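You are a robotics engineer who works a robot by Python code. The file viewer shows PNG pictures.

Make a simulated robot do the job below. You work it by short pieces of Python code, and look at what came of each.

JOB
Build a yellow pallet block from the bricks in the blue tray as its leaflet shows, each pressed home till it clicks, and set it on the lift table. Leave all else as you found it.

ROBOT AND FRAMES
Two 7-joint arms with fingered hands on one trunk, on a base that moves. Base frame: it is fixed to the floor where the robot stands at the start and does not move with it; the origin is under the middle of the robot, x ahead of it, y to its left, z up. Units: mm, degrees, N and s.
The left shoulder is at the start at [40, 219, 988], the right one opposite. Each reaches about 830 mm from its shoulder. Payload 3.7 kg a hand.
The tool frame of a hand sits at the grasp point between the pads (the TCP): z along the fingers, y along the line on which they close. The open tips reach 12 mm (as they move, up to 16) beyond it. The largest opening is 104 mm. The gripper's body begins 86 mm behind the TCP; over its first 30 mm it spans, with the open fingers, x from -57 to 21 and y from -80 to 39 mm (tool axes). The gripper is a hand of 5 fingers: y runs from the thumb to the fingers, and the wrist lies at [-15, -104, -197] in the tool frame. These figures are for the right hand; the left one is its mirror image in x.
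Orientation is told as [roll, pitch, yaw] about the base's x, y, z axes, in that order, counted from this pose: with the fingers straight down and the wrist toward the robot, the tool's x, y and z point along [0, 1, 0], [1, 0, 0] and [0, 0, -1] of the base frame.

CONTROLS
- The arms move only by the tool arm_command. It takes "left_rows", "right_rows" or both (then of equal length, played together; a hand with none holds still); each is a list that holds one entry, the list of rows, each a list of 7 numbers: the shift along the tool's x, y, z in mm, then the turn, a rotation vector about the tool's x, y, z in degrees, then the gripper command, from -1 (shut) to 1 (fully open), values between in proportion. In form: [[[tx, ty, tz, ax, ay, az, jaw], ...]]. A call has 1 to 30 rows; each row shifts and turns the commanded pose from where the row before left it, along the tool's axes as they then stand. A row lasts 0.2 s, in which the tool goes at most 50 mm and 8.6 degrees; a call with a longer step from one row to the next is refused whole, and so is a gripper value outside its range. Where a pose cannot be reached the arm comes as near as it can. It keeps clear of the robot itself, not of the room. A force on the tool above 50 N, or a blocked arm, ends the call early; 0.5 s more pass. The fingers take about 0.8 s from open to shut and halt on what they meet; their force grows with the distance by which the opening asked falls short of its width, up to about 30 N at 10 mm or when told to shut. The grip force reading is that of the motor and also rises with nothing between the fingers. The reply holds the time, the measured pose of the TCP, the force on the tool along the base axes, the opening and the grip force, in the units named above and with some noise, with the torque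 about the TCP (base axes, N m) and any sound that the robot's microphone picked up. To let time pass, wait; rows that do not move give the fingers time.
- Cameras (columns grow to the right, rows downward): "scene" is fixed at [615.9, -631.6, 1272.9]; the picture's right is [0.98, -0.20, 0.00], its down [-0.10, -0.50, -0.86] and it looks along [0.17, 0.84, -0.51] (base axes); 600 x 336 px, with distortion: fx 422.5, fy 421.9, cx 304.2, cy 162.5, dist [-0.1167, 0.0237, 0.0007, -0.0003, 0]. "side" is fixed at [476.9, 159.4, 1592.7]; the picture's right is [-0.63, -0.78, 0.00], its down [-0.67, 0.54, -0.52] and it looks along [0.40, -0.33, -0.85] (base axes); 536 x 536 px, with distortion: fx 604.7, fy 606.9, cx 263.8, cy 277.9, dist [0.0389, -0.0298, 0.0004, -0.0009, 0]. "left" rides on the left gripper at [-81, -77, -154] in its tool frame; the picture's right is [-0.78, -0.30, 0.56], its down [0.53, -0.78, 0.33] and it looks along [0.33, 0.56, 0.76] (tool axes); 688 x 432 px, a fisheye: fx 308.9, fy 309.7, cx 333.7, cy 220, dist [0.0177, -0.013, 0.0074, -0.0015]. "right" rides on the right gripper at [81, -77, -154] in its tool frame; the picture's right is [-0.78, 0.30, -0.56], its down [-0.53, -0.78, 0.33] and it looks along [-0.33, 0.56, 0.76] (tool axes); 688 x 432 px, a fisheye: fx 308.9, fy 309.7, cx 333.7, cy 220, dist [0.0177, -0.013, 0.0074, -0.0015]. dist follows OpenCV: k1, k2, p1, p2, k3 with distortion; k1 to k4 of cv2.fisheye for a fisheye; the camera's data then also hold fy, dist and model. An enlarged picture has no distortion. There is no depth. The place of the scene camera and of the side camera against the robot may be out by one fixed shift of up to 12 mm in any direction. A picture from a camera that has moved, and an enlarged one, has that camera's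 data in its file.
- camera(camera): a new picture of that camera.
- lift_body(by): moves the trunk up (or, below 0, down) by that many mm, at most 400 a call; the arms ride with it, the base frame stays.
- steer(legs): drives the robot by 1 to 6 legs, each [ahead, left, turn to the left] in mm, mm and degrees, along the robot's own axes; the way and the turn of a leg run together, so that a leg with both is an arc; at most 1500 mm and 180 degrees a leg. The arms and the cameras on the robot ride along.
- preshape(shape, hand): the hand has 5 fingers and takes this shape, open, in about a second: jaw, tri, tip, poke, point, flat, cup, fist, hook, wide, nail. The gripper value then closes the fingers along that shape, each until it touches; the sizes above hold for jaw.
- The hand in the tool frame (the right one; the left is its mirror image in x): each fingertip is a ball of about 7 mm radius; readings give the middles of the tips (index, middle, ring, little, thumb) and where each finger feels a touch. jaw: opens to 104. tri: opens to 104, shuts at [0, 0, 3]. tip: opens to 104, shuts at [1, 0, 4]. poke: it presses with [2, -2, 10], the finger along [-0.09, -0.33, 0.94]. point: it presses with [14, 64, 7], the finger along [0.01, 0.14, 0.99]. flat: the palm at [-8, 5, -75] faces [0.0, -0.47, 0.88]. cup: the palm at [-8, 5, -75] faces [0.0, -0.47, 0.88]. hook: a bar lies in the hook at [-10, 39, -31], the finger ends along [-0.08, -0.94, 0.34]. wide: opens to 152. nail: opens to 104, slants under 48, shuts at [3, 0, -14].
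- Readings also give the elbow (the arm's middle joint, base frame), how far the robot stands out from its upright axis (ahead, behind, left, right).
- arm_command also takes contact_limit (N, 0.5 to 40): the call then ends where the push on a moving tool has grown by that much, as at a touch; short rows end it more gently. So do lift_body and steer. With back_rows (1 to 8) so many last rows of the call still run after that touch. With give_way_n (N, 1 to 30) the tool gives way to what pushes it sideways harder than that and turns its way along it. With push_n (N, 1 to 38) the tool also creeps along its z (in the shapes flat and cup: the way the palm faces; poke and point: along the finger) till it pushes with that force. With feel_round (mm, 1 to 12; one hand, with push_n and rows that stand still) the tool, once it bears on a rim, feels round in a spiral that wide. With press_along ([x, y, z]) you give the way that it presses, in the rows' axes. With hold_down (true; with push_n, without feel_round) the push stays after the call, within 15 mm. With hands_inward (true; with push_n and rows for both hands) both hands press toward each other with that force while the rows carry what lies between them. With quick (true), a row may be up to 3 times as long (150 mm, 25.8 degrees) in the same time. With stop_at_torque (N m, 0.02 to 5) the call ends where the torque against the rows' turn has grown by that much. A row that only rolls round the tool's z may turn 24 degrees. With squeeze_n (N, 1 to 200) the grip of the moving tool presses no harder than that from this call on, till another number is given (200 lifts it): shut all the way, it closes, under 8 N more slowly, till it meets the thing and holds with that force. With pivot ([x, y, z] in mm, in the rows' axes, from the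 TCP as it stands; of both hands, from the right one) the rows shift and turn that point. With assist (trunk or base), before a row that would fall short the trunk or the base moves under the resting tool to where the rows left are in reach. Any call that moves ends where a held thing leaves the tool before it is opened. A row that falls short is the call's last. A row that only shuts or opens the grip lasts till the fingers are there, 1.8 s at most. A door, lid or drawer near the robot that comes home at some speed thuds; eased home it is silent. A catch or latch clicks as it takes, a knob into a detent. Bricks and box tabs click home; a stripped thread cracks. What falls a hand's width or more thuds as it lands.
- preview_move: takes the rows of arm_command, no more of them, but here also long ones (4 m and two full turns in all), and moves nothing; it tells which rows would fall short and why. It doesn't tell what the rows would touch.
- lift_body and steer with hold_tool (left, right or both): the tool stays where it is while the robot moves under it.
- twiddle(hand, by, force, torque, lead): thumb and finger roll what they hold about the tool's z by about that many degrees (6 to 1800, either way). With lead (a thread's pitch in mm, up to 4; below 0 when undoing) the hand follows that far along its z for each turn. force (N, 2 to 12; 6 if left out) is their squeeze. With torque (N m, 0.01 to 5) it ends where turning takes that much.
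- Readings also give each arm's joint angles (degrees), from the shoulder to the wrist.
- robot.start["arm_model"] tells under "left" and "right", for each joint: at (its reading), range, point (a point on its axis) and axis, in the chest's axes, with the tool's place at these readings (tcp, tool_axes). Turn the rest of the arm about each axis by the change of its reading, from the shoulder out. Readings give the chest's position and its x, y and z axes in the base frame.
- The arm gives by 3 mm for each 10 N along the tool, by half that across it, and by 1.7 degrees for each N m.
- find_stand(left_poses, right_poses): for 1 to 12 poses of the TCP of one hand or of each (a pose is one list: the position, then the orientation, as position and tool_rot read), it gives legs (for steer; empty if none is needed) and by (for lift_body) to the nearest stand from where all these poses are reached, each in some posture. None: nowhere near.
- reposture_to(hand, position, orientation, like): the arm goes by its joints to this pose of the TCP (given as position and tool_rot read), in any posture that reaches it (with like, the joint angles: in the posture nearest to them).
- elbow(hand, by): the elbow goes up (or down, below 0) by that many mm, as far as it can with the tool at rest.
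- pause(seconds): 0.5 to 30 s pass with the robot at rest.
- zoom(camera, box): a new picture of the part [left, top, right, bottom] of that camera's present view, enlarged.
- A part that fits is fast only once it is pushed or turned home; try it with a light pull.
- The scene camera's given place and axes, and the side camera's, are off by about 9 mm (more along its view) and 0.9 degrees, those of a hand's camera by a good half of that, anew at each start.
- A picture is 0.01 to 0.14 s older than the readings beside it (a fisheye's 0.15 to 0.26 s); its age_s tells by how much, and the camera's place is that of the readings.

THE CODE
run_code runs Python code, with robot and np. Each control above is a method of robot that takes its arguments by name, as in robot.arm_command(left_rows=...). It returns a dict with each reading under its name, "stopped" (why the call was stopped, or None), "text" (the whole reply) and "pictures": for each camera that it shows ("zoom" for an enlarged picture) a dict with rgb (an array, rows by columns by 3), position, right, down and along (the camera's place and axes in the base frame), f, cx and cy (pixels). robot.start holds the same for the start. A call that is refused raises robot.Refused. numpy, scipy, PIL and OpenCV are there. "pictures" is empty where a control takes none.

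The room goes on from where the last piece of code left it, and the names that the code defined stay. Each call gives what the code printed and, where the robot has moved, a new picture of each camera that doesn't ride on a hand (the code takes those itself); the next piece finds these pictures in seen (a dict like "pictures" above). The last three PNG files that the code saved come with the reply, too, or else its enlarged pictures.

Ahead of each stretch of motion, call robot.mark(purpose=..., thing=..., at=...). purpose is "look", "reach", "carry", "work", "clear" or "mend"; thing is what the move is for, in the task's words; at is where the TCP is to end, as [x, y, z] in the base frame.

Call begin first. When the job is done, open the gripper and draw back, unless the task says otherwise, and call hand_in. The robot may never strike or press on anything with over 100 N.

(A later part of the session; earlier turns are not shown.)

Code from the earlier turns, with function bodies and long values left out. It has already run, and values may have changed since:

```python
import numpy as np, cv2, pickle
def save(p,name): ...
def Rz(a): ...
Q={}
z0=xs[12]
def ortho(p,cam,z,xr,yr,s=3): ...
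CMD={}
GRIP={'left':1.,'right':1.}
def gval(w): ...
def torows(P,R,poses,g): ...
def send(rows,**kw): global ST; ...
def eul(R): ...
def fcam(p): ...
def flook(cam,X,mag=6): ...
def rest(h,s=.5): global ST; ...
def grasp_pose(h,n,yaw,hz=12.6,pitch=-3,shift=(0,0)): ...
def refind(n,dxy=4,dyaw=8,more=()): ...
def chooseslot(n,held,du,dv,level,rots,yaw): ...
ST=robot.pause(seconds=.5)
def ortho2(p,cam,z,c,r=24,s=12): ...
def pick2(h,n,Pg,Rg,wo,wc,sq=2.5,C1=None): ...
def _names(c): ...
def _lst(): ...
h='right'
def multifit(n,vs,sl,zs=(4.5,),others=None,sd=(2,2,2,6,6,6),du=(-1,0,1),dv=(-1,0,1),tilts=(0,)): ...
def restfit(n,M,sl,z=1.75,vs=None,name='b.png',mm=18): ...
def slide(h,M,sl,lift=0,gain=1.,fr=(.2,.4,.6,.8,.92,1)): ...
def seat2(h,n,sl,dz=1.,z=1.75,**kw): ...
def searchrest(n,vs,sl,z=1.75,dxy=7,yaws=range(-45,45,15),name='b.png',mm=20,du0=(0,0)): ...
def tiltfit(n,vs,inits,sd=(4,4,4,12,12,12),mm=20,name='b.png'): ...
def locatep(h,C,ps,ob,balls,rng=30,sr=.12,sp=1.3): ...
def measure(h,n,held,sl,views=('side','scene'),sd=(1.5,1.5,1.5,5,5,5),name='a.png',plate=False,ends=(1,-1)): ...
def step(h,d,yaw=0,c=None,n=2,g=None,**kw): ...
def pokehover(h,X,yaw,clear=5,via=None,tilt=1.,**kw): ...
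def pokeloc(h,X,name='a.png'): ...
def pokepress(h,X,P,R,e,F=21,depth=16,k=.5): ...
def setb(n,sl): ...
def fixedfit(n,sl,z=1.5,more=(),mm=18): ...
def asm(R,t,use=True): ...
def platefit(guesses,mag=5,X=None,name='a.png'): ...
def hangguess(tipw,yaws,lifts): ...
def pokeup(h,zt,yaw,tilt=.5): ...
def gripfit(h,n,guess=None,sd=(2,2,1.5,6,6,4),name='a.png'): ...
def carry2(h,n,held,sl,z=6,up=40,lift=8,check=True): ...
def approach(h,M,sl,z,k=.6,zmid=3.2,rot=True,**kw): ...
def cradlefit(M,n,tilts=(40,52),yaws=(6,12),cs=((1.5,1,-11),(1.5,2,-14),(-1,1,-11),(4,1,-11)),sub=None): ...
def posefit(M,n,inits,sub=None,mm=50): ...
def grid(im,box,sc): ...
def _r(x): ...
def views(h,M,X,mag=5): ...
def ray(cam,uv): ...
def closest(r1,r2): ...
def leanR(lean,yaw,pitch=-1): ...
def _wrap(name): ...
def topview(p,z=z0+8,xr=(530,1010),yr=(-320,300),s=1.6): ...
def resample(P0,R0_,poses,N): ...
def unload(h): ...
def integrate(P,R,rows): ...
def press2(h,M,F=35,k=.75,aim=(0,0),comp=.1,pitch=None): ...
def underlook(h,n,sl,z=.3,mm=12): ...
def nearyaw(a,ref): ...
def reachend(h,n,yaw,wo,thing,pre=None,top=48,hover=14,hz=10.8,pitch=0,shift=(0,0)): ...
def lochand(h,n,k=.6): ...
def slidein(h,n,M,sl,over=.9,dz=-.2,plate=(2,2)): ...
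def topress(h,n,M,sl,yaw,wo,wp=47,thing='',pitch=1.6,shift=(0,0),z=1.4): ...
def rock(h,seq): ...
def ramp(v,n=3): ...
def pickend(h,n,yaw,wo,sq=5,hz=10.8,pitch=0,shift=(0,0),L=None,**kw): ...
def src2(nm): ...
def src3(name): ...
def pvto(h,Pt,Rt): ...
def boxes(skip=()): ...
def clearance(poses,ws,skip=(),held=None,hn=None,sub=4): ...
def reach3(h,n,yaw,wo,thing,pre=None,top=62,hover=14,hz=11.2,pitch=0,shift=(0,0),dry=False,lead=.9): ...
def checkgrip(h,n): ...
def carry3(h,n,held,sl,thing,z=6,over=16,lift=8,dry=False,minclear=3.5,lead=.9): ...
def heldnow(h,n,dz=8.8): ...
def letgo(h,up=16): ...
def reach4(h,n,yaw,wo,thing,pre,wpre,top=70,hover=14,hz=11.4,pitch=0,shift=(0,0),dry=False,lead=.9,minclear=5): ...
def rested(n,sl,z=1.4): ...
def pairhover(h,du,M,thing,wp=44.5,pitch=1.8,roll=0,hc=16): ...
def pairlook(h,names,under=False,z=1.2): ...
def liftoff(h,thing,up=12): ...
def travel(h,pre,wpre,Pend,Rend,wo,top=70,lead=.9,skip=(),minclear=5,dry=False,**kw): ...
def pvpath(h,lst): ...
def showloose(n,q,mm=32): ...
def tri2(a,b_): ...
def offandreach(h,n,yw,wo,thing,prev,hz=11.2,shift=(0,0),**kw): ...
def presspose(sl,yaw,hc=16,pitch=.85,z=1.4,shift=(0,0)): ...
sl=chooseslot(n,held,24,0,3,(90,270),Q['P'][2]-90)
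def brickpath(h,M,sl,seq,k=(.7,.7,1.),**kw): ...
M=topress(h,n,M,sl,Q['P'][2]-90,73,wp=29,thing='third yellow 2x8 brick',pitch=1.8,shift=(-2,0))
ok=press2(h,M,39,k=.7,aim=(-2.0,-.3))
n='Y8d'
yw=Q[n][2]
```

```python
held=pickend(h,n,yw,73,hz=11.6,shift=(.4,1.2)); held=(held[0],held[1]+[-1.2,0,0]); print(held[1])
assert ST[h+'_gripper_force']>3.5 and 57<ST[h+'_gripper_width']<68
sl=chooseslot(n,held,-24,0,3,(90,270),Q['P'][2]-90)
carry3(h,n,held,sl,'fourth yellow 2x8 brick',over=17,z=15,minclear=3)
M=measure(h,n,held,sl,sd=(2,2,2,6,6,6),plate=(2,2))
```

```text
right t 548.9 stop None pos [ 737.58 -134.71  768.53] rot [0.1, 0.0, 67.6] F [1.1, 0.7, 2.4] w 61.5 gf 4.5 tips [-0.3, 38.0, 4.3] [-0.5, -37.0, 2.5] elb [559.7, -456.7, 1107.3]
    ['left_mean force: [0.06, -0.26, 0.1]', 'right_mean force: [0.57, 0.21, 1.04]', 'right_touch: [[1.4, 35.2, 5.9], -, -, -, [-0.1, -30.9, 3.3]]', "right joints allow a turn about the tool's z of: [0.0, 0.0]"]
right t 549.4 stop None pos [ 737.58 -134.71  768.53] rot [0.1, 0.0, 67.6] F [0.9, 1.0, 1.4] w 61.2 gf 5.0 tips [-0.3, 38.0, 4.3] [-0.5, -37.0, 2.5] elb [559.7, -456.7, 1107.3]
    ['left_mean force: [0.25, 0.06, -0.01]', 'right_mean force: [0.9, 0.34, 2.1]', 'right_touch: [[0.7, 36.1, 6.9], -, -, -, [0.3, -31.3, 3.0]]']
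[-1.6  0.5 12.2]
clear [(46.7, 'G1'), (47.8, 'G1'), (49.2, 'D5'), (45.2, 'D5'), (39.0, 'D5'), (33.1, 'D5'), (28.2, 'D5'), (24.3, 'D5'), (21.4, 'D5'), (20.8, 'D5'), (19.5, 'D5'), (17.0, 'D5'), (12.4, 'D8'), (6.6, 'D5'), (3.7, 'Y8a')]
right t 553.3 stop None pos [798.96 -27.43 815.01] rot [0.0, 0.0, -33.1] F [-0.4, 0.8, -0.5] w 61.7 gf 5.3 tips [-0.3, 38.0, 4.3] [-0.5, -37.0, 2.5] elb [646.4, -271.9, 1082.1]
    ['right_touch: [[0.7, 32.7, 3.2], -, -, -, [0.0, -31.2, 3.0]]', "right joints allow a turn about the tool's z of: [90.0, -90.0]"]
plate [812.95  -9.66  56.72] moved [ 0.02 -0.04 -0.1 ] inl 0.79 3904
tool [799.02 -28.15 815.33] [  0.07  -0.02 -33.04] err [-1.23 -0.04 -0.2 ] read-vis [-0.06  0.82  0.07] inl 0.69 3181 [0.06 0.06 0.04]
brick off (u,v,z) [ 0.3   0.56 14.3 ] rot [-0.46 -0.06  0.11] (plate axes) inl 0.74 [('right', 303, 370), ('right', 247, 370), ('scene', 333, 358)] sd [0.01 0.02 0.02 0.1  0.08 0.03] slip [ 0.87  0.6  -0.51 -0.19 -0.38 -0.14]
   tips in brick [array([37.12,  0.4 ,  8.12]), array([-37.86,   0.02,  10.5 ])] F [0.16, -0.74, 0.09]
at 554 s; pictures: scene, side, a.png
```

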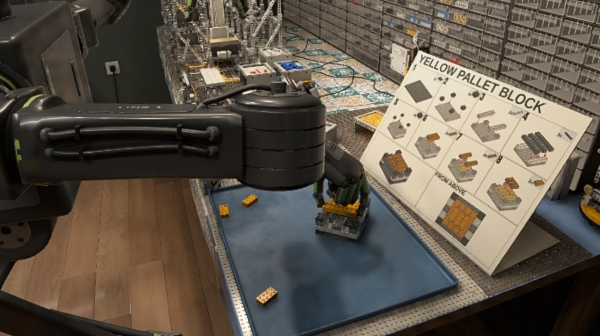

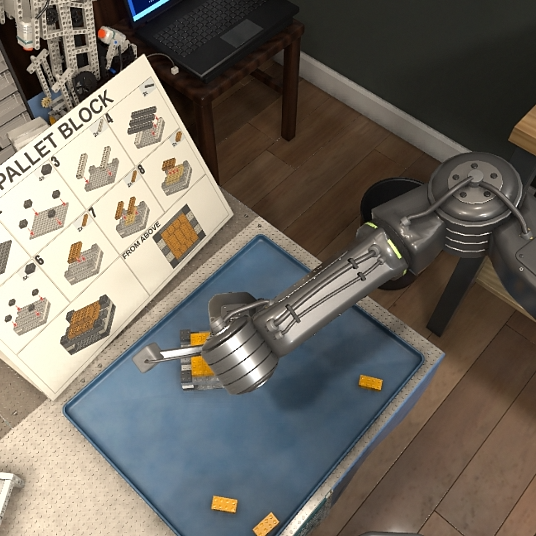

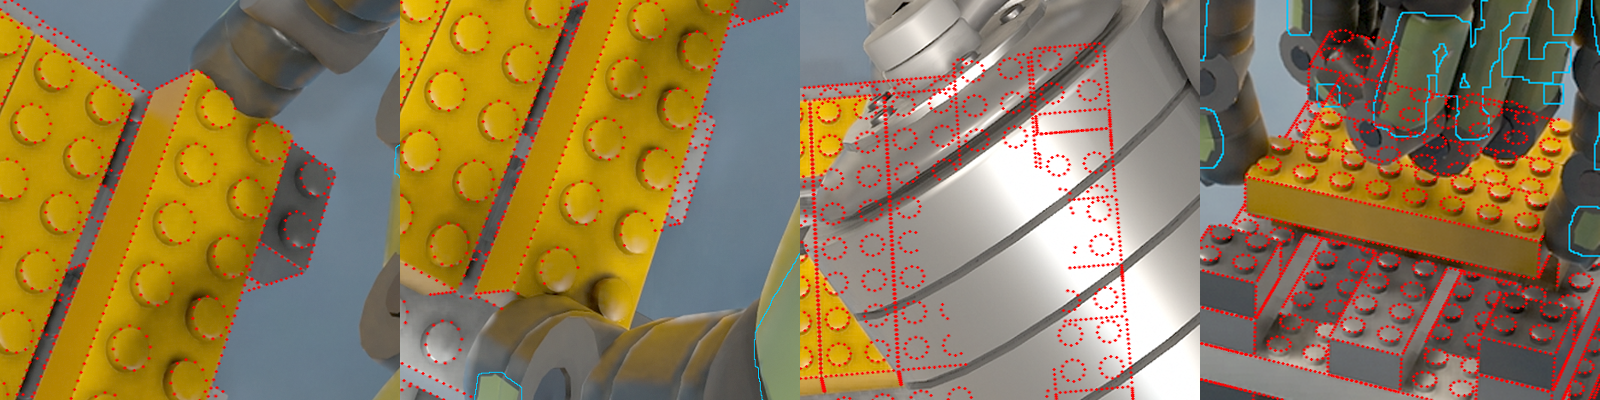

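```python
r=approach(h,M,(sl[0],sl[1]+[.1,0,0]),8.9,k=.7,zmid=12.2)
M=measure(h,n,M['held'],sl,views=('scene',),sd=(1.5,1.5,1.5,6,6,3),plate=(1.5,1.5))
```

```text
right t 555.0 stop None pos [799.66 -27.94 810.61] rot [-0.2, 0.5, -33.1] F [-0.2, 0.1, 0.0] w 61.7 gf 4.5 tips [-0.3, 38.0, 4.3] [-0.5, -37.0, 2.5] elb [645.7, -272.4, 1080.7]
    ['right_touch: [[0.1, 32.8, 3.9], -, -, -, [0.4, -31.1, 3.3]]', "right joints allow a turn about the tool's z of: [90.0, -90.0]"]
plate [812.96  -9.67  56.72] moved [ 0.02 -0.01  0.  ] inl 0.79 3693
tool [798.92 -28.15 810.17] [ -0.24   0.4  -33.04] err [-0.54  0.52  0.22] read-vis [0.64 0.31 0.34] inl 0.68 3188 [0.06 0.05 0.04]
brick off (u,v,z) [0.14 0.69 8.97] rot [-0.03  0.14  0.13] (plate axes) inl 0.75 [('right', 248, 307), ('right', 204, 307), ('scene', 323, 339)] sd [0.01 0.02 0.02 0.1  0.08 0.04] slip [ 0.02 -0.08 -0.16  0.1  -0.05  0.02]
   tips in brick [array([37.07,  0.45,  8.29]), array([-37.92,   0.1 ,  10.64])] F [-0.08, 0.09, -0.37]
at 556 s; pictures: scene, side, a.png
```

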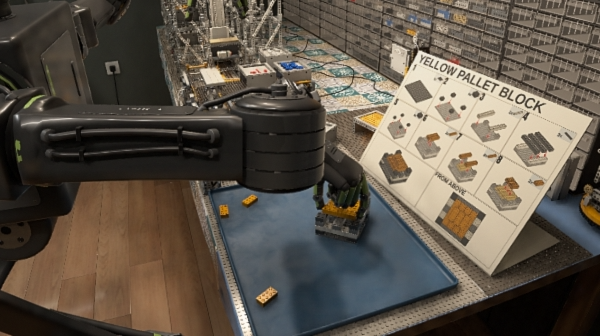

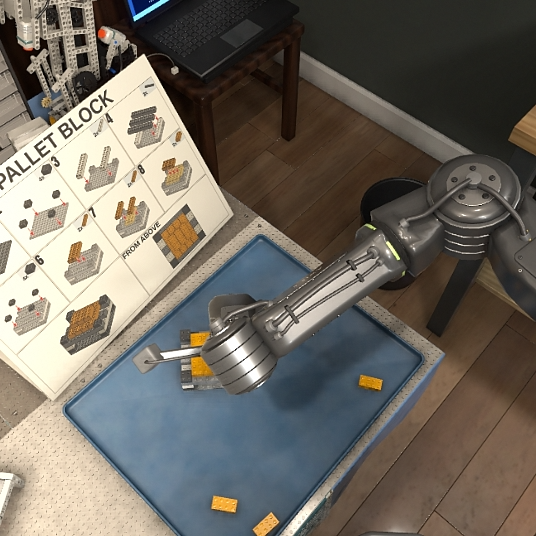

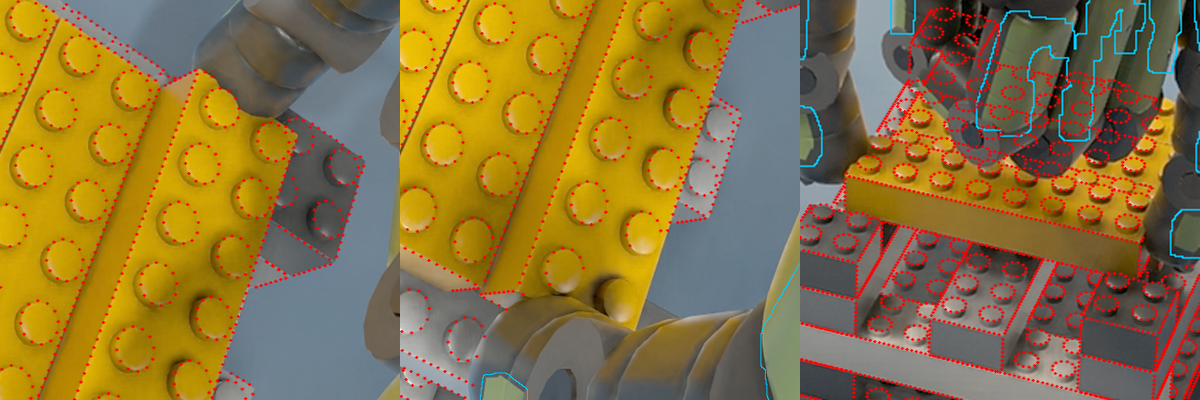

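```python
P,R=CMD[h]; Rp=Rz(Q['P'][2])
poses=[(P+Rp@np.array(d),R) for d in ([0,-.1,-1.2],[0,-.4,-3.2],[-.1,-.6,-5.4],[-.1,-.7,-7.2],[-.1,-.7,-8.4])]
r=send({h:torows(P,R,poses,GRIP[h])}); CMD[h]=poses[-1]; rest(h)
M=measure(h,n,M['held'],sl,views=('scene',),sd=(1.5,1.5,1.5,4,4,3),plate=(2,2))
```

```text
right t 556.6 stop None pos [801.67 -28.84 802.61] rot [-0.3, 0.5, -33.1] F [1.2, 0.4, 0.6] w 61.7 gf 5.2 tips [-0.3, 38.0, 4.3] [-0.5, -37.0, 2.5] elb [644.9, -269.2, 1070.4]
    ['right_touch: [[-0.1, 32.9, 4.2], -, -, -, [0.7, -31.5, 2.3]]', "right joints allow a turn about the tool's z of: [90.0, -90.0]"]
plate [812.97  -9.68  56.71] moved [ 0.   -0.   -0.01] inl 0.78 3477
tool [800.64 -29.31 802.65] [ -0.25   0.42 -33.04] err [ 0.65 -0.18  1.11] read-vis [1.03 0.58 0.05] inl 0.67 3245 [0.06 0.05 0.04]
brick off (u,v,z) [ 0.22 -1.35  1.61] rot [ 0.05 -0.73  0.14] (plate axes) inl 0.78 [('right', 237, 291), ('right', 192, 291), ('scene', 297, 318)] sd [0.01 0.02 0.02 0.1  0.08 0.04] slip [ 0.01  0.05  0.16  0.77 -0.44  0.  ]
   tips in brick [array([37.08,  0.45,  8.16]), array([-37.9 ,   0.15,  10.45])] F [-0.35, -0.25, 0.72]
at 557 s; pictures: scene, side, a.png
```

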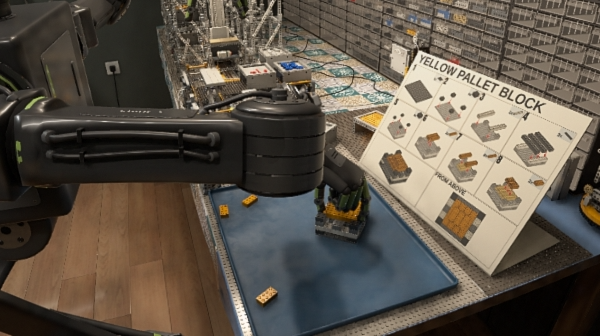

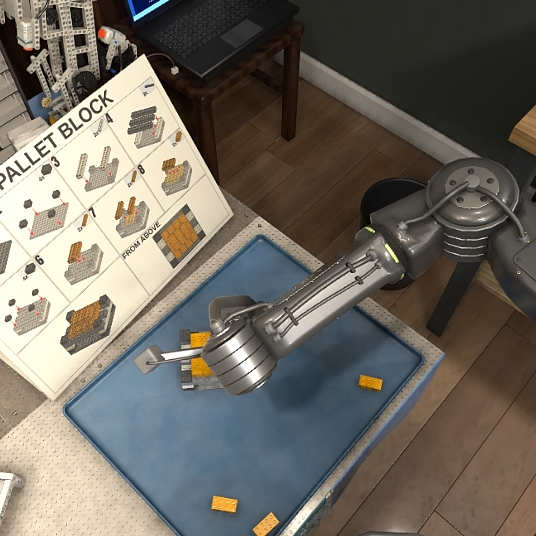

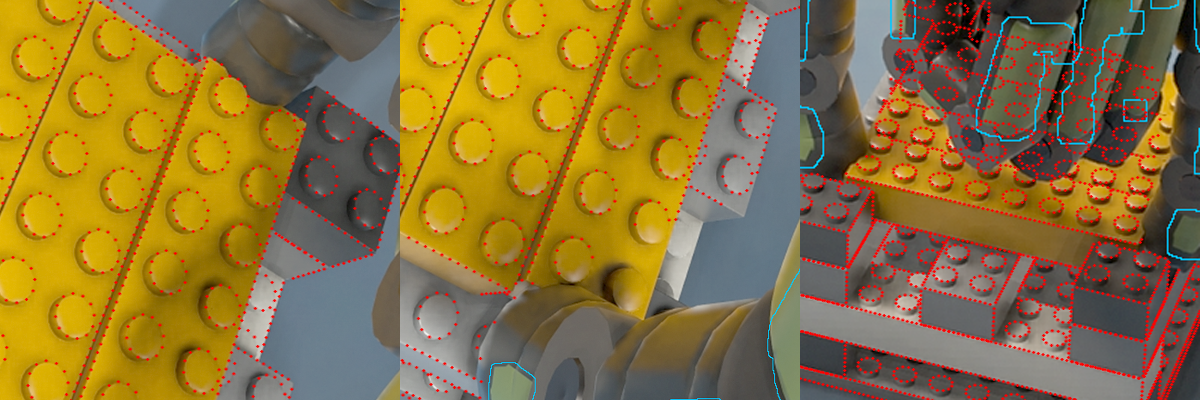

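```python
P,R=CMD[h]; Rp=Rz(Q['P'][2])
poses=[(P+Rp@np.array(d),R) for d in ([0,.5,-.6],[-.1,1.2,-.8],[-.1,1.7,-.9])]
r=send({h:torows(P,R,poses,GRIP[h])}); CMD[h]=poses[-1]; rest(h)
M=measure(h,n,M['held'],sl,views=('scene',),sd=(1.5,1.5,1.5,3,3,3),plate=(2,2))
```

```text
right t 558.0 stop None pos [800.17 -28.44 800.31] rot [-0.2, 0.4, -33.1] F [1.3, -0.7, 3.4] w 62.0 gf 4.9 tips [-0.3, 38.0, 4.3] [-0.5, -37.0, 2.5] elb [644.5, -267.8, 1070.0]
    ['right_touch: [[0.2, 32.9, 4.6], -, -, -, [-0.9, -31.3, 2.8]]', "right joints allow a turn about the tool's z of: [90.0, -90.0]"]
plate [813.08  -9.66  56.76] moved [0.11 0.02 0.04] inl 0.76 3541
tool [799.41 -28.27 801.6 ] [ -0.18   0.34 -33.09] err [0.89 0.02 0.96] read-vis [ 0.66 -0.17 -1.09] inl 0.67 3273 [0.06 0.04 0.04]
brick off (u,v,z) [ 0.13 -0.02  1.32] rot [ 0.01 -0.08 -0.01] (plate axes) inl 0.78 [('right', 231, 297), ('right', 199, 297), ('scene', 293, 319)] sd [0.01 0.02 0.02 0.1  0.08 0.04] slip [ 0.21 -0.33  0.76 -0.59  0.43 -0.05]
   tips in brick [array([36.72,  0.61,  7.43]), array([-38.26,   0.21,   9.67])] F [0.67, -0.57, 3.33]
at 558 s; pictures: scene, side, a.png
```

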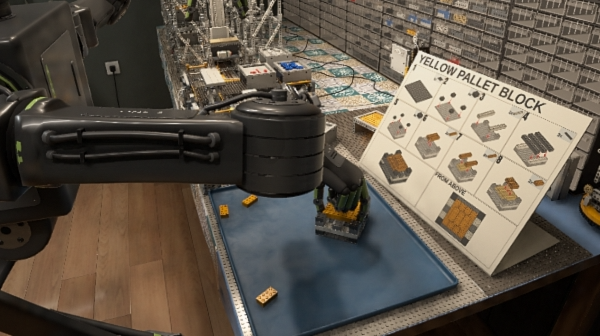

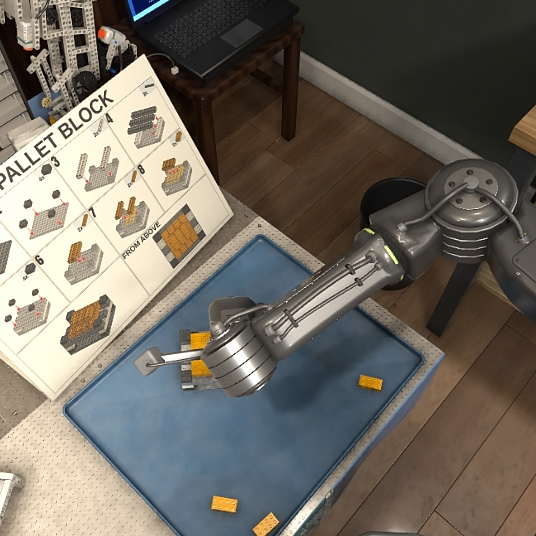

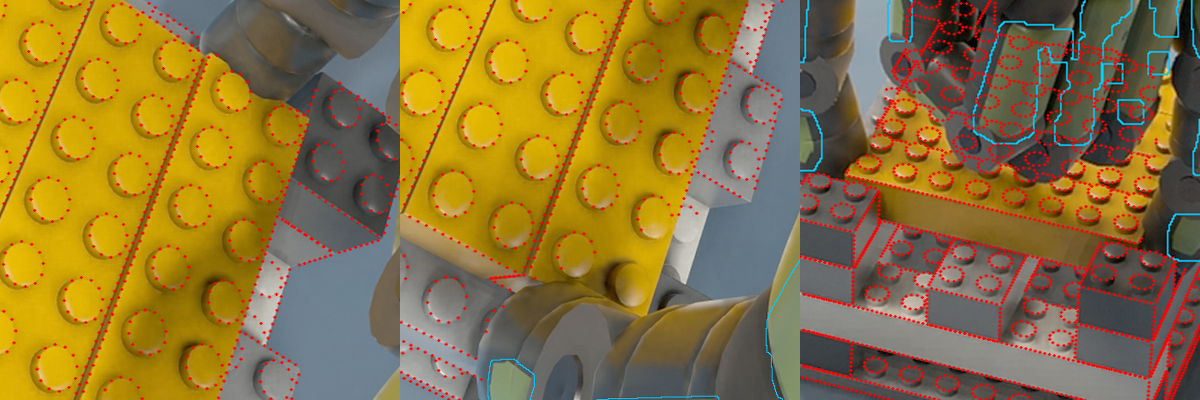

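```python
M=topress(h,n,M,sl,Q['P'][2]-90,73,wp=29,thing='fourth yellow 2x8 brick',pitch=1.8,shift=(-2,0))
```

```text
right t 561.0 stop None pos [797.56 -33.43 818.61] rot [0.1, 2.0, -33.1] F [0.2, 1.2, -0.3] w 27.2 gf 0.0 tips [1.2, 15.4, 3.1] [0.9, -19.1, 2.6] elb [644.5, -277.3, 1087.0]
    ["right joints allow a turn about the tool's z of: [90.0, -90.0]"]
plate [813.05  -9.64  56.76] moved [-0.03  0.02  0.01] inl 0.79 4088
tool [798.45 -32.71 819.  ] [  0.14   1.95 -33.  ] err [-0.08 -0.9   0.18] read-vis [-0.89 -0.73 -0.39] inl 0.68 4029 [0.06 0.05 0.04]
brick off (u,v,z) [ 0.11 -0.03  1.34] rot [-0.03 -0.13  0.04] (plate axes) inl 0.73 [('right', 204, 304), ('right', 242, 304), ('scene', 318, 327)] sd [0.01 0.02 0.02 0.13 0.1  0.04] slip [ 0.15  0.9  -0.25 -0.1  -0.15 -0.2 ]
   tips in brick [array([21.46, -3.77, 24.31]), array([-21.38,  -3.22,  26.69])] F [0.12, -0.05, 0.23]
at 562 s; pictures: scene, side, a.png
```

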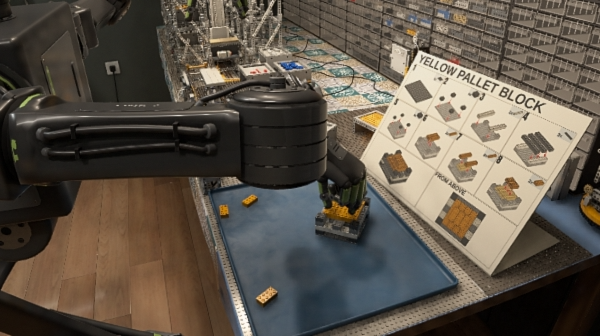

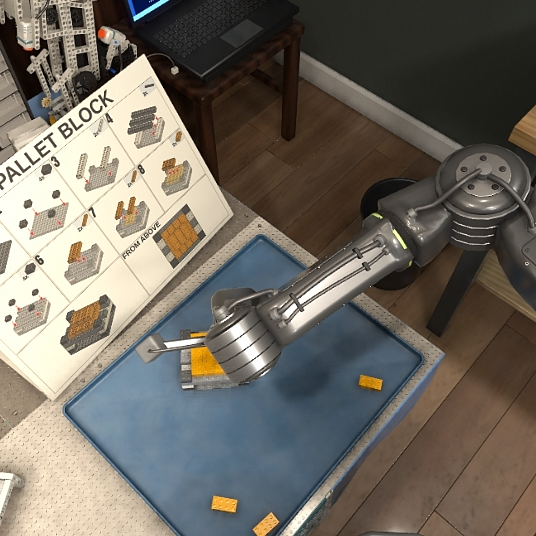

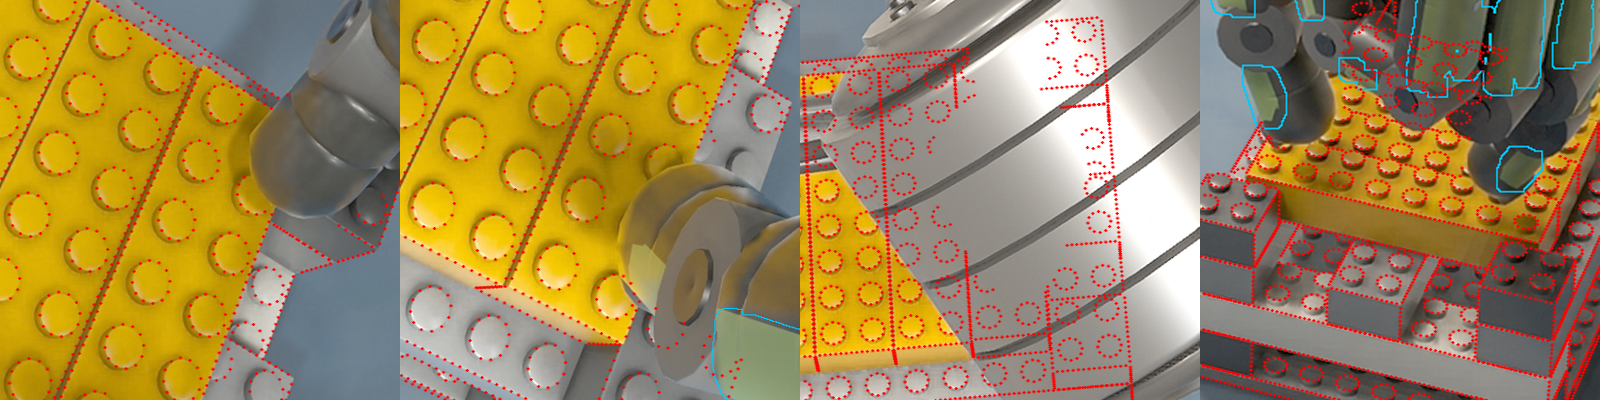

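```python
ok=press2(h,M,39,k=.7,aim=(-2.0,-.3)); print(ok)
M2=underlook(h,n,sl,z=.4)
```

```text
>>> arm_command heard: click
right t 564.0 stop None pos [801.07 -31.43 810.31] rot [1.2, 0.3, -33.3] F [0.9, -1.1, 40.1] w 31.7 gf 6.8 tips [-0.6, 20.6, 2.9] [0.1, -23.3, 3.3] elb [643.9, -273.4, 1077.9]
    ['right_touch: [[3.0, 22.7, 11.1], -, -, -, [2.7, -25.4, 11.8]]', "right joints allow a turn about the tool's z of: [90.0, -80.0]", 'heard: click']
F uvz [-0.43 -1.36 40.1 ] T [-0.19 -0.1   0.06]
True
plate [813.02  -9.66  56.77] moved [-0.04 -0.02  0.01] inl 0.82 3714
tool [800.23 -32.   809.99] [  1.21   0.24 -33.29] err [-0.84 -0.57 -0.32] read-vis [0.84 0.57 0.32] inl 0.64 3832 [0.06 0.05 0.03]
brick off (u,v,z) [ 0.12  0.02 -0.03] rot [ 0.28 -0.85 -0.13] (plate axes) inl 0.69 [('right', 123, 193), ('right', 135, 193), ('scene', 232, 239)] sd [0.02 0.03 0.03 0.16 0.12 0.06] slip [ 0.86  0.6  -0.11  0.87 -0.21 -0.09]
   tips in brick [array([22.06, -2.05, 18.84]), array([-21.84,  -1.4 ,  18.41])] F None
at 564 s; pictures: scene, side, a.png, b.png
```

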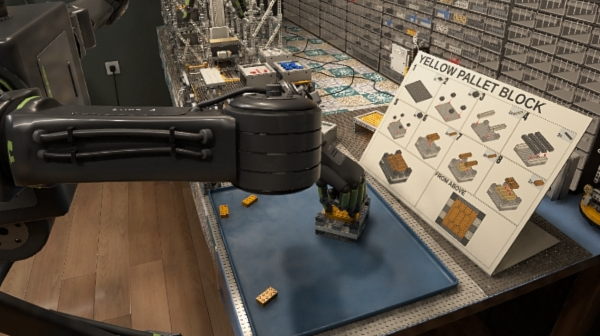

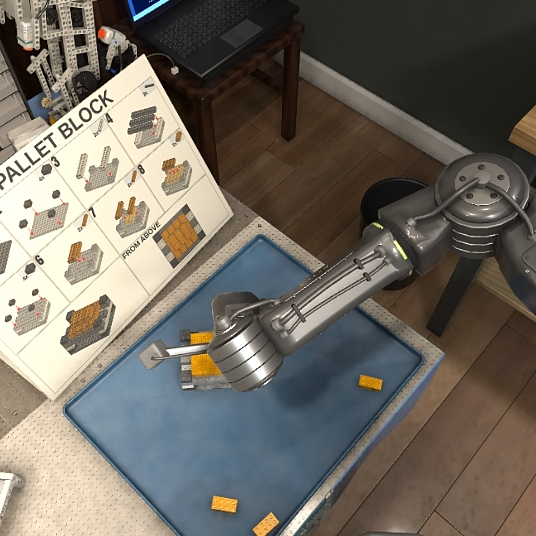

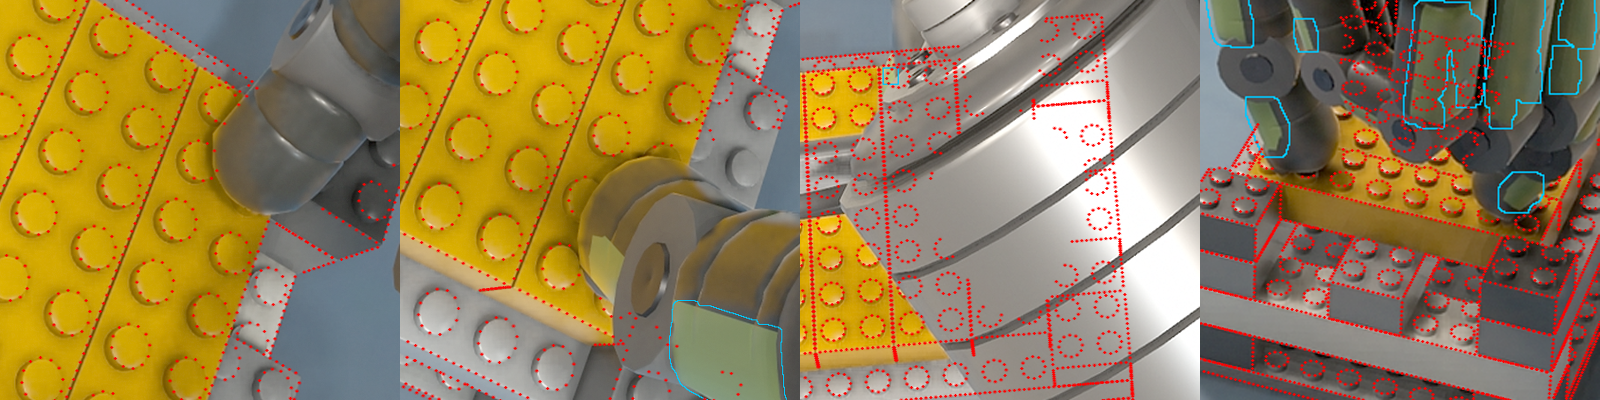

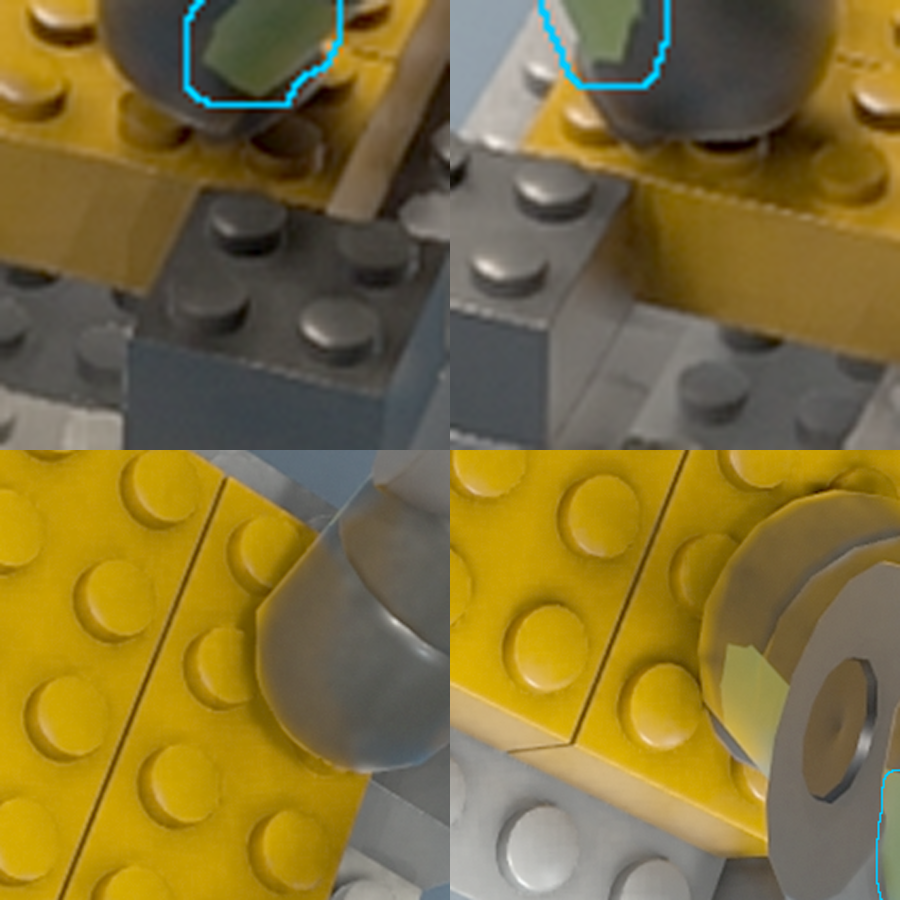

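```python
setb(n,sl); GRIP[h]=gval(33)
for m in ['Y4a','Y4b','Y4c']:
    refind(m,1.5,1.5)
    for y_ in (nearyaw(Q[m][2],30),nearyaw(Q[m][2],30)-180):
        Pg,Rg=grasp_pose(h,m,y_,hz=12,pitch=0); print(m,round(y_),pvpath(h,[(Pg+[0,0,50],Rg),(Pg,Rg)]))
p=flook('side',np.array([610,85,z0+9]),4.5); s=5; xr=(550,690); yr=(20,160)
im=np.ascontiguousarray(ortho(p,fcam(p),z0+9,xr,yr,s))
for m in ['Y4b','Y4c']:
    for d in (-27,27):
        c=Q[m][:2]+(Rz(Q[m][2])@[d,0,0])[:2]; cv2.circle(im,(int((yr[1]-c[1])*s),int((xr[1]-c[0])*s)),int(7*s),(255,0,0),1)
save(im,'a.png')
```

```text
Y4a [ 644.77 -167.81 -142.82] moved [-0.07  0.17  0.12] 0.88 453
Y4a 37 every row is in reach
Y4a -143 right hand would fall short: row 11, 12, 13, 14, 15, 16, 18 (row 11: joint 3, 7 at its end (1 is at the shoulder); short by 8.0 mm and 4.0 degrees; another posture of the arm reaches the last pose; with assist 
Y4b [ 642.29   98.91 -137.68] moved [0.11 0.21 0.06] 0.89 448
Y4b 42 every row is in reach
Y4b -138 right hand would fall short: row 11, 12, 13, 14, 15, 16, 18, 19 (row 11: joint 2, 7 at its end (1 is at the shoulder); short by 7.0 mm and 4.0 degrees; another posture of the arm reaches the last pose; with ass
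Y4c [587.86  72.67  92.31] moved [0.05 0.24 0.  ] 0.85 394
Y4c 92 every row is in reach
Y4c -88 right hand would fall short: row 8, 9, 10, 11, 12 (row 8: joint 2, 7 at its end (1 is at the shoulder); short by 30.0 mm and 8.0 degrees; another posture of the arm reaches the last pose; with assist the robot
at 564 s; pictures: scene, side, a.png
```

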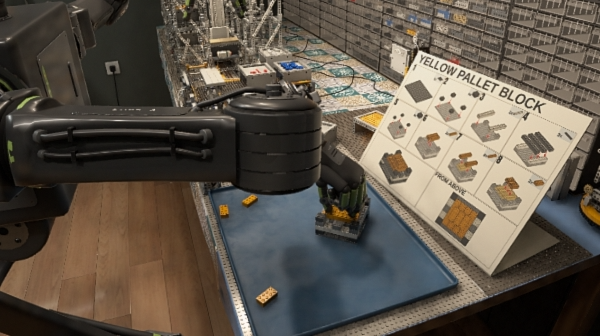

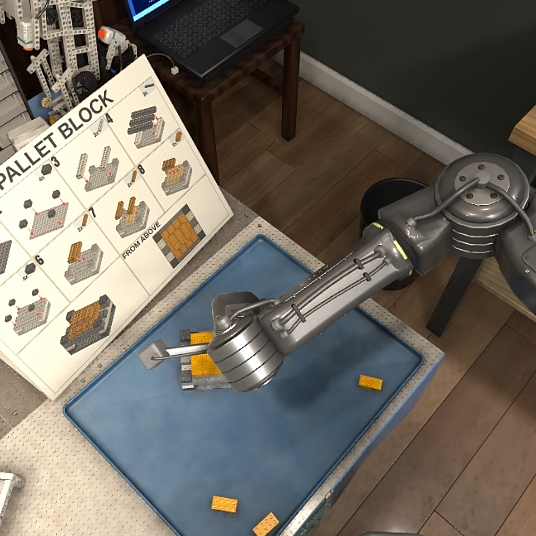

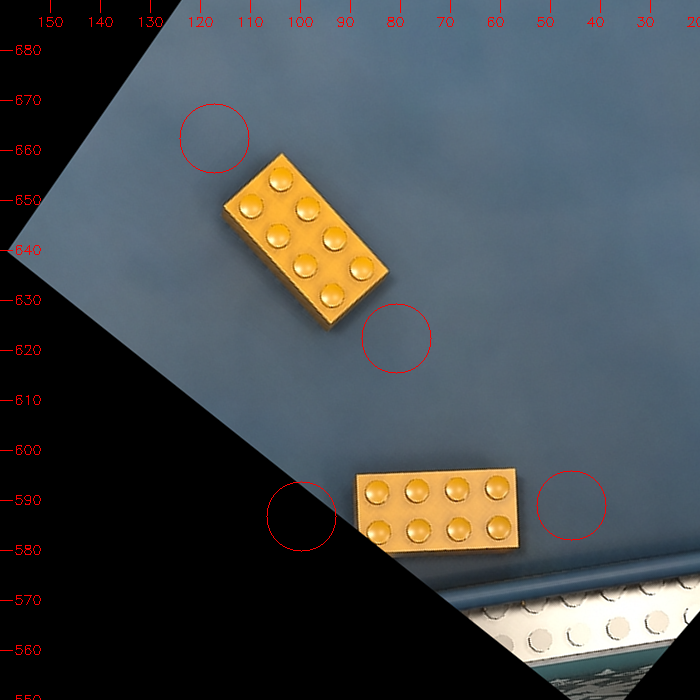

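```python
n='Y4a'; yw=nearyaw(Q[n][2],30)
C1=offandreach(h,n,yw,41,'first yellow 2x4 brick','fourth yellow 2x8 brick',top=78,hover=14,hz=12.3)
```

```text
right t 565.2 stop None pos [800.46 -30.93 822.21] rot [-0.2, 1.9, -33.2] F [-0.4, -0.1, -1.1] w 34.1 gf 0.0 tips [-0.4, 23.9, 3.8] [0.6, -24.0, 4.1] elb [645.7, -279.2, 1087.2]
    ["right joints allow a turn about the tool's z of: [90.0, -210.0]"]
plate [813.14  -9.64  56.85] moved [0.12 0.01 0.08] inl 0.8 4313
Y4a [ 644.85 -167.79 -142.87] moved [ 0.08  0.02 -0.05] 0.88 456
clear [(17.7, 'Y8d'), (22.6, 'D5'), (26.8, 'D5'), (37.7, 'D5'), (53.6, 'D5'), (69.1, 'D8'), (85.0, 'D8'), (102.5, 'D8'), (119.2, 'D8'), (130.3, 'D8'), (134.1, 'D8'), (133.9, 'D8')]
right t 568.8 stop None pos [ 645.5  -167.68  783.09] rot [0.0, 0.2, 37.2] F [0.4, 0.5, -0.2] w 40.3 gf 0.2 tips [-0.1, 27.1, 4.6] [0.0, -28.0, 2.9] elb [491.0, -509.8, 1090.3]
    ["right joints allow a turn about the tool's z of: [110.0, -30.0]"]
tool [ 646.41 -167.96  784.55] [ 0.03  0.17 37.3 ] err [ 1.55 -0.17  1.92] inl 0.98 ['P', 'Y4c'] [-19   7] reading-vision [-1.01  0.38 -1.46]
tips in brick [array([-28.22,   1.09,  23.54]), array([26.87,  1.16, 25.4 ])]
at 569 s; pictures: scene, side, a.png
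```

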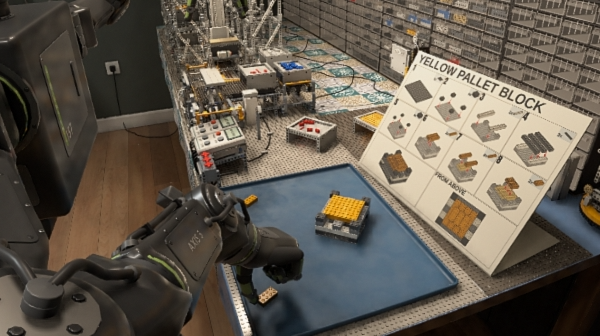

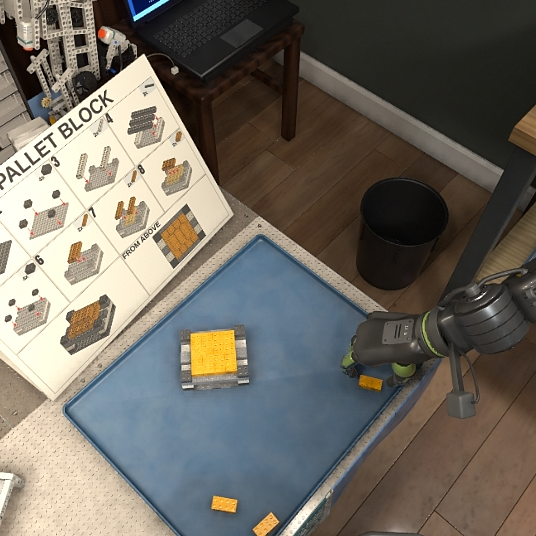

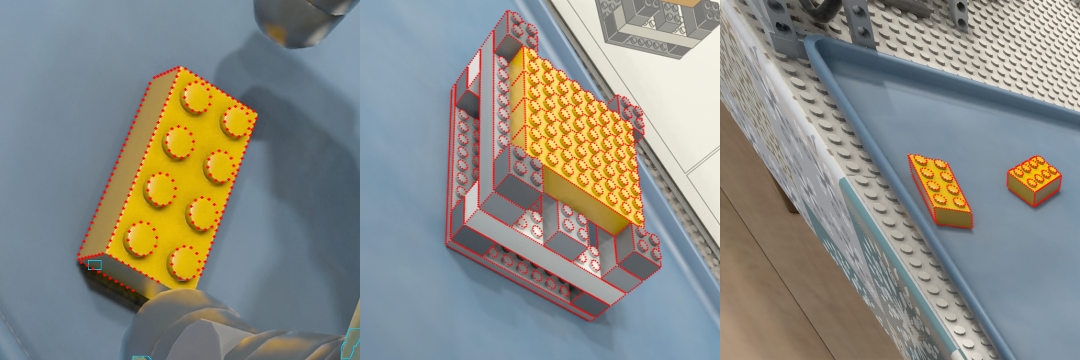

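```python
held=pickend(h,n,yw,41,hz=12.3,sq=4); print(held[1])
assert ST[h+'_gripper_force']>2.5 and 24<ST[h+'_gripper_width']<36
sl=chooseslot(n,held,16,0,4,(90,270),Q['P'][2]-90)
carry3(h,n,held,sl,'first yellow 2x4 brick',over=17,z=6.5,minclear=3)
M=measure(h,n,held,sl,sd=(2,2,2,6,6,6),plate=(2,2))
```

```text
right t 572.1 stop None pos [ 645.81 -168.39  768.29] rot [0.0, 0.2, 37.3] F [-0.2, -0.3, 0.6] w 30.9 gf 4.2 tips [0.6, 20.9, 4.1] [0.1, -22.3, 2.8] elb [498.2, -505.1, 1082.0]
    ['left_mean force: [0.14, -0.03, -0.15]', 'right_mean force: [0.0, -0.06, 0.48]', 'right_touch: [[0.4, 16.2, 3.3], -, -, -, [0.1, -16.0, 2.6]]', "right joints allow a turn about the tool's z of: [110.0, -30.0]"]
right t 572.6 stop None pos [ 645.81 -168.39  768.29] rot [0.0, 0.2, 37.3] F [-1.7, 0.0, 0.8] w 30.8 gf 3.7 tips [0.6, 20.9, 4.1] [0.1, -22.3, 2.8] elb [498.2, -505.1, 1082.0]
    ['left_mean force: [-0.07, 0.1, 0.52]', 'right_mean force: [-0.05, -0.52, 0.59]', 'right_touch: [[0.1, 15.5, 3.9], -, -, -, [0.2, -15.6, 2.7]]']
[ 0.35 -0.7  12.25]
clear [(137.8, 'D8'), (129.9, 'D8'), (109.5, 'D8'), (85.0, 'D8'), (60.9, 'D8'), (37.8, 'D8'), (22.8, 'D8'), (20.1, 'D8'), (16.6, 'Y8a'), (10.9, 'Y8c'), (4.8, 'Y8b')]
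right t 576.3 stop None pos [821.14   1.39 817.1 ] rot [0.1, 0.4, -32.8] F [-0.3, -0.6, 0.9] w 30.8 gf 4.2 tips [0.6, 20.9, 4.1] [0.1, -22.3, 2.8] elb [647.4, -238.4, 1073.3]
    ['right_touch: [[0.2, 16.4, 4.7], -, -, -, [0.0, -15.0, 4.0]]', "right joints allow a turn about the tool's z of: [80.0, -180.0]"]
plate [813.11  -9.63  56.92] moved [-0.03  0.02  0.06] inl 0.79 3754
tool [821.43   1.96 816.58] [  0.02   0.39 -32.74] err [-0.89 -1.1  -0.1 ] read-vis [-0.4  -0.68  0.42] inl 0.75 3039 [0.07 0.07 0.05]
brick off (u,v,z) [-1.53 -1.23  5.24] rot [-0.62  0.77 -0.12] (plate axes) inl 0.82 [('right', 165, 192), ('scene', 186, 189)] sd [0.02 0.03 0.03 0.18 0.17 0.09] slip [ 1.05 -0.77 -1.16 -1.14 -0.23 -0.24]
   tips in brick [array([-20.38,  -0.43,   8.95]), array([22.78,  0.44, 11.  ])] F [0.2, -0.33, -0.05]
at 577 s; pictures: scene, side, a.png
```

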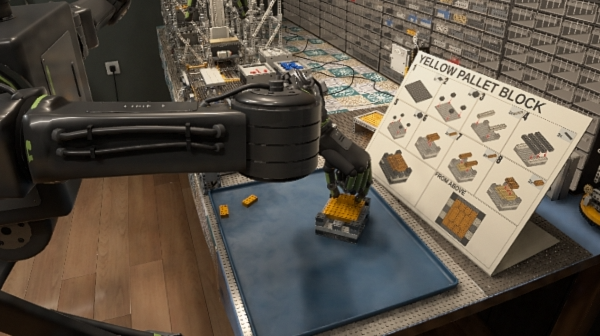

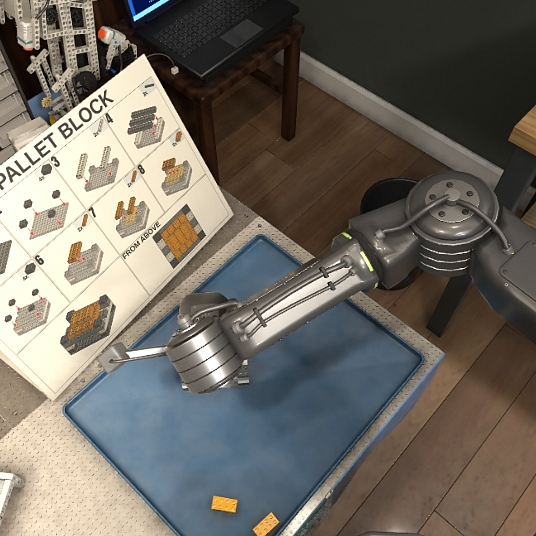

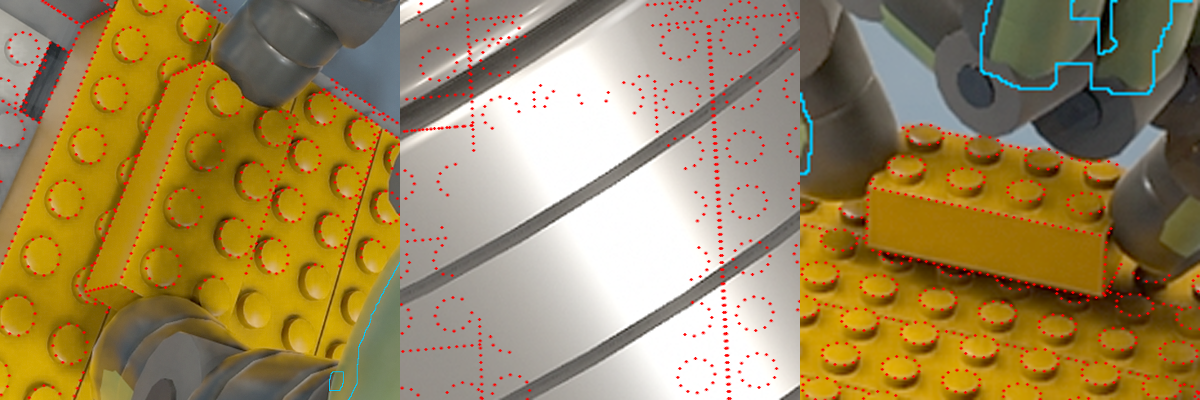

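```python
r=approach(h,M,sl,.7,k=.6)
M=measure(h,n,M['held'],sl,views=('scene',),sd=(1.5,1.5,1.5,4,4,3),plate=(1.5,1.5))
```

```text
right t 577.8 stop None pos [822.14   3.98 812.6 ] rot [0.8, 0.6, -32.8] F [0.3, -0.5, 2.2] w 30.8 gf 3.6 tips [0.6, 20.9, 4.1] [0.0, -21.6, 3.5] elb [646.8, -242.5, 1067.8]
    ['right_touch: [[0.4, 15.6, 4.2], -, -, -, [-0.2, -14.9, 3.3]]', "right joints allow a turn about the tool's z of: [80.0, -90.0]"]
plate [813.11  -9.62  56.92] moved [-0.    0.01  0.  ] inl 0.79 3653
tool [821.93   4.81 812.03] [  0.7    0.58 -32.69] err [ 0.66  1.13 -0.01] read-vis [ 0.21 -0.83  0.47] inl 0.76 3036 [0.07 0.06 0.05]
brick off (u,v,z) [ 1.23 -0.15  1.57] rot [ 0.1   0.82 -0.11] (plate axes) inl 0.81 [('right', 159, 190), ('scene', 169, 186)] sd [0.02 0.04 0.04 0.2  0.18 0.09] slip [ 0.13 -0.07  0.87 -0.32  0.83 -0.04]
   tips in brick [array([-20.2 ,  -0.39,   8.27]), array([22.29,  0.61,  9.21])] F [0.26, -0.65, 2.54]
at 578 s; pictures: scene, side, a.png
```

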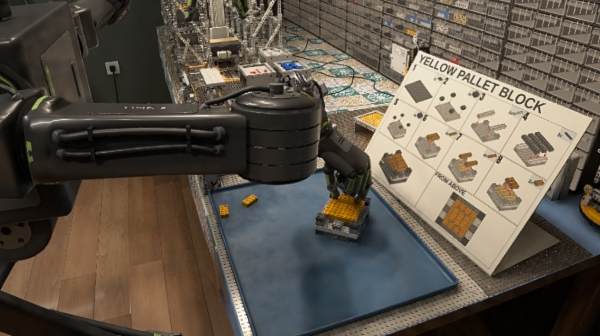

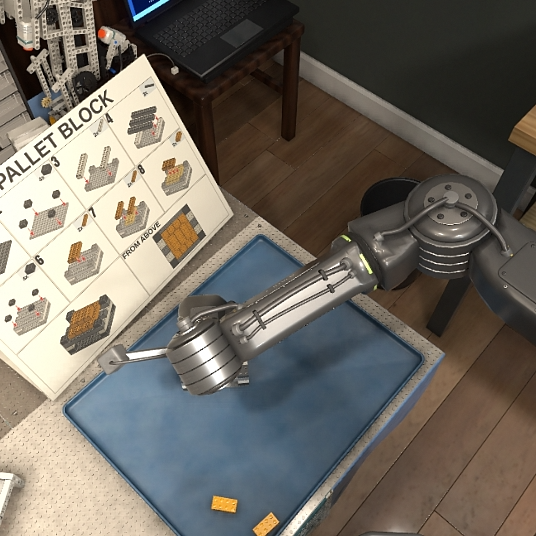

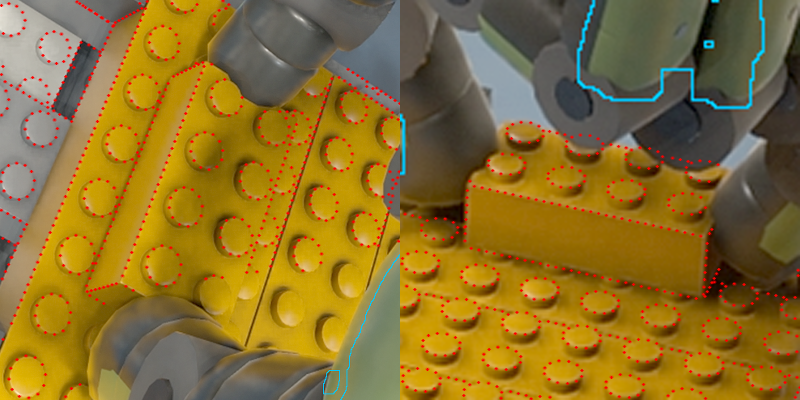

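```python
step(h,[-1.6,.2,.1],n=3)
M=measure(h,n,M['held'],sl,views=('scene',),sd=(1.5,1.5,1.5,4,4,3),plate=(2,2))
```

```text
right t 579.2 stop None pos [820.84   2.78 811.6 ] rot [0.8, 0.5, -32.8] F [1.5, 0.0, 2.9] w 31.6 gf 4.2 tips [0.5, 21.9, 3.2] [-0.8, -21.1, 1.7] elb [647.8, -239.4, 1066.5]
    ['right_touch: [[0.6, 18.2, 4.8], -, -, -, [-0.7, -15.3, 3.6]]', "right joints allow a turn about the tool's z of: [80.0, -90.0]"]
plate [813.1   -9.64  56.91] moved [-0.02 -0.02 -0.01] inl 0.79 3655
tool [821.09   4.   812.01] [  0.71   0.57 -32.68] err [ 0.86  1.54 -0.13] read-vis [-0.25 -1.21 -0.41] inl 0.75 3049 [0.07 0.06 0.05]
brick off (u,v,z) [ 0.1  -0.02  1.58] rot [-0.    0.75  2.38] (plate axes) inl 0.84 [('right', 156, 192), ('scene', 167, 186)] sd [0.02 0.04 0.04 0.21 0.18 0.09] slip [ 0.09 -0.08  0.03 -0.   -0.1   2.48]
   tips in brick [array([-21.09,   0.61,   9.09]), array([21.91,  0.48, 11.  ])] F [0.76, 0.7, 2.42]
at 580 s; pictures: scene, side, a.png
```

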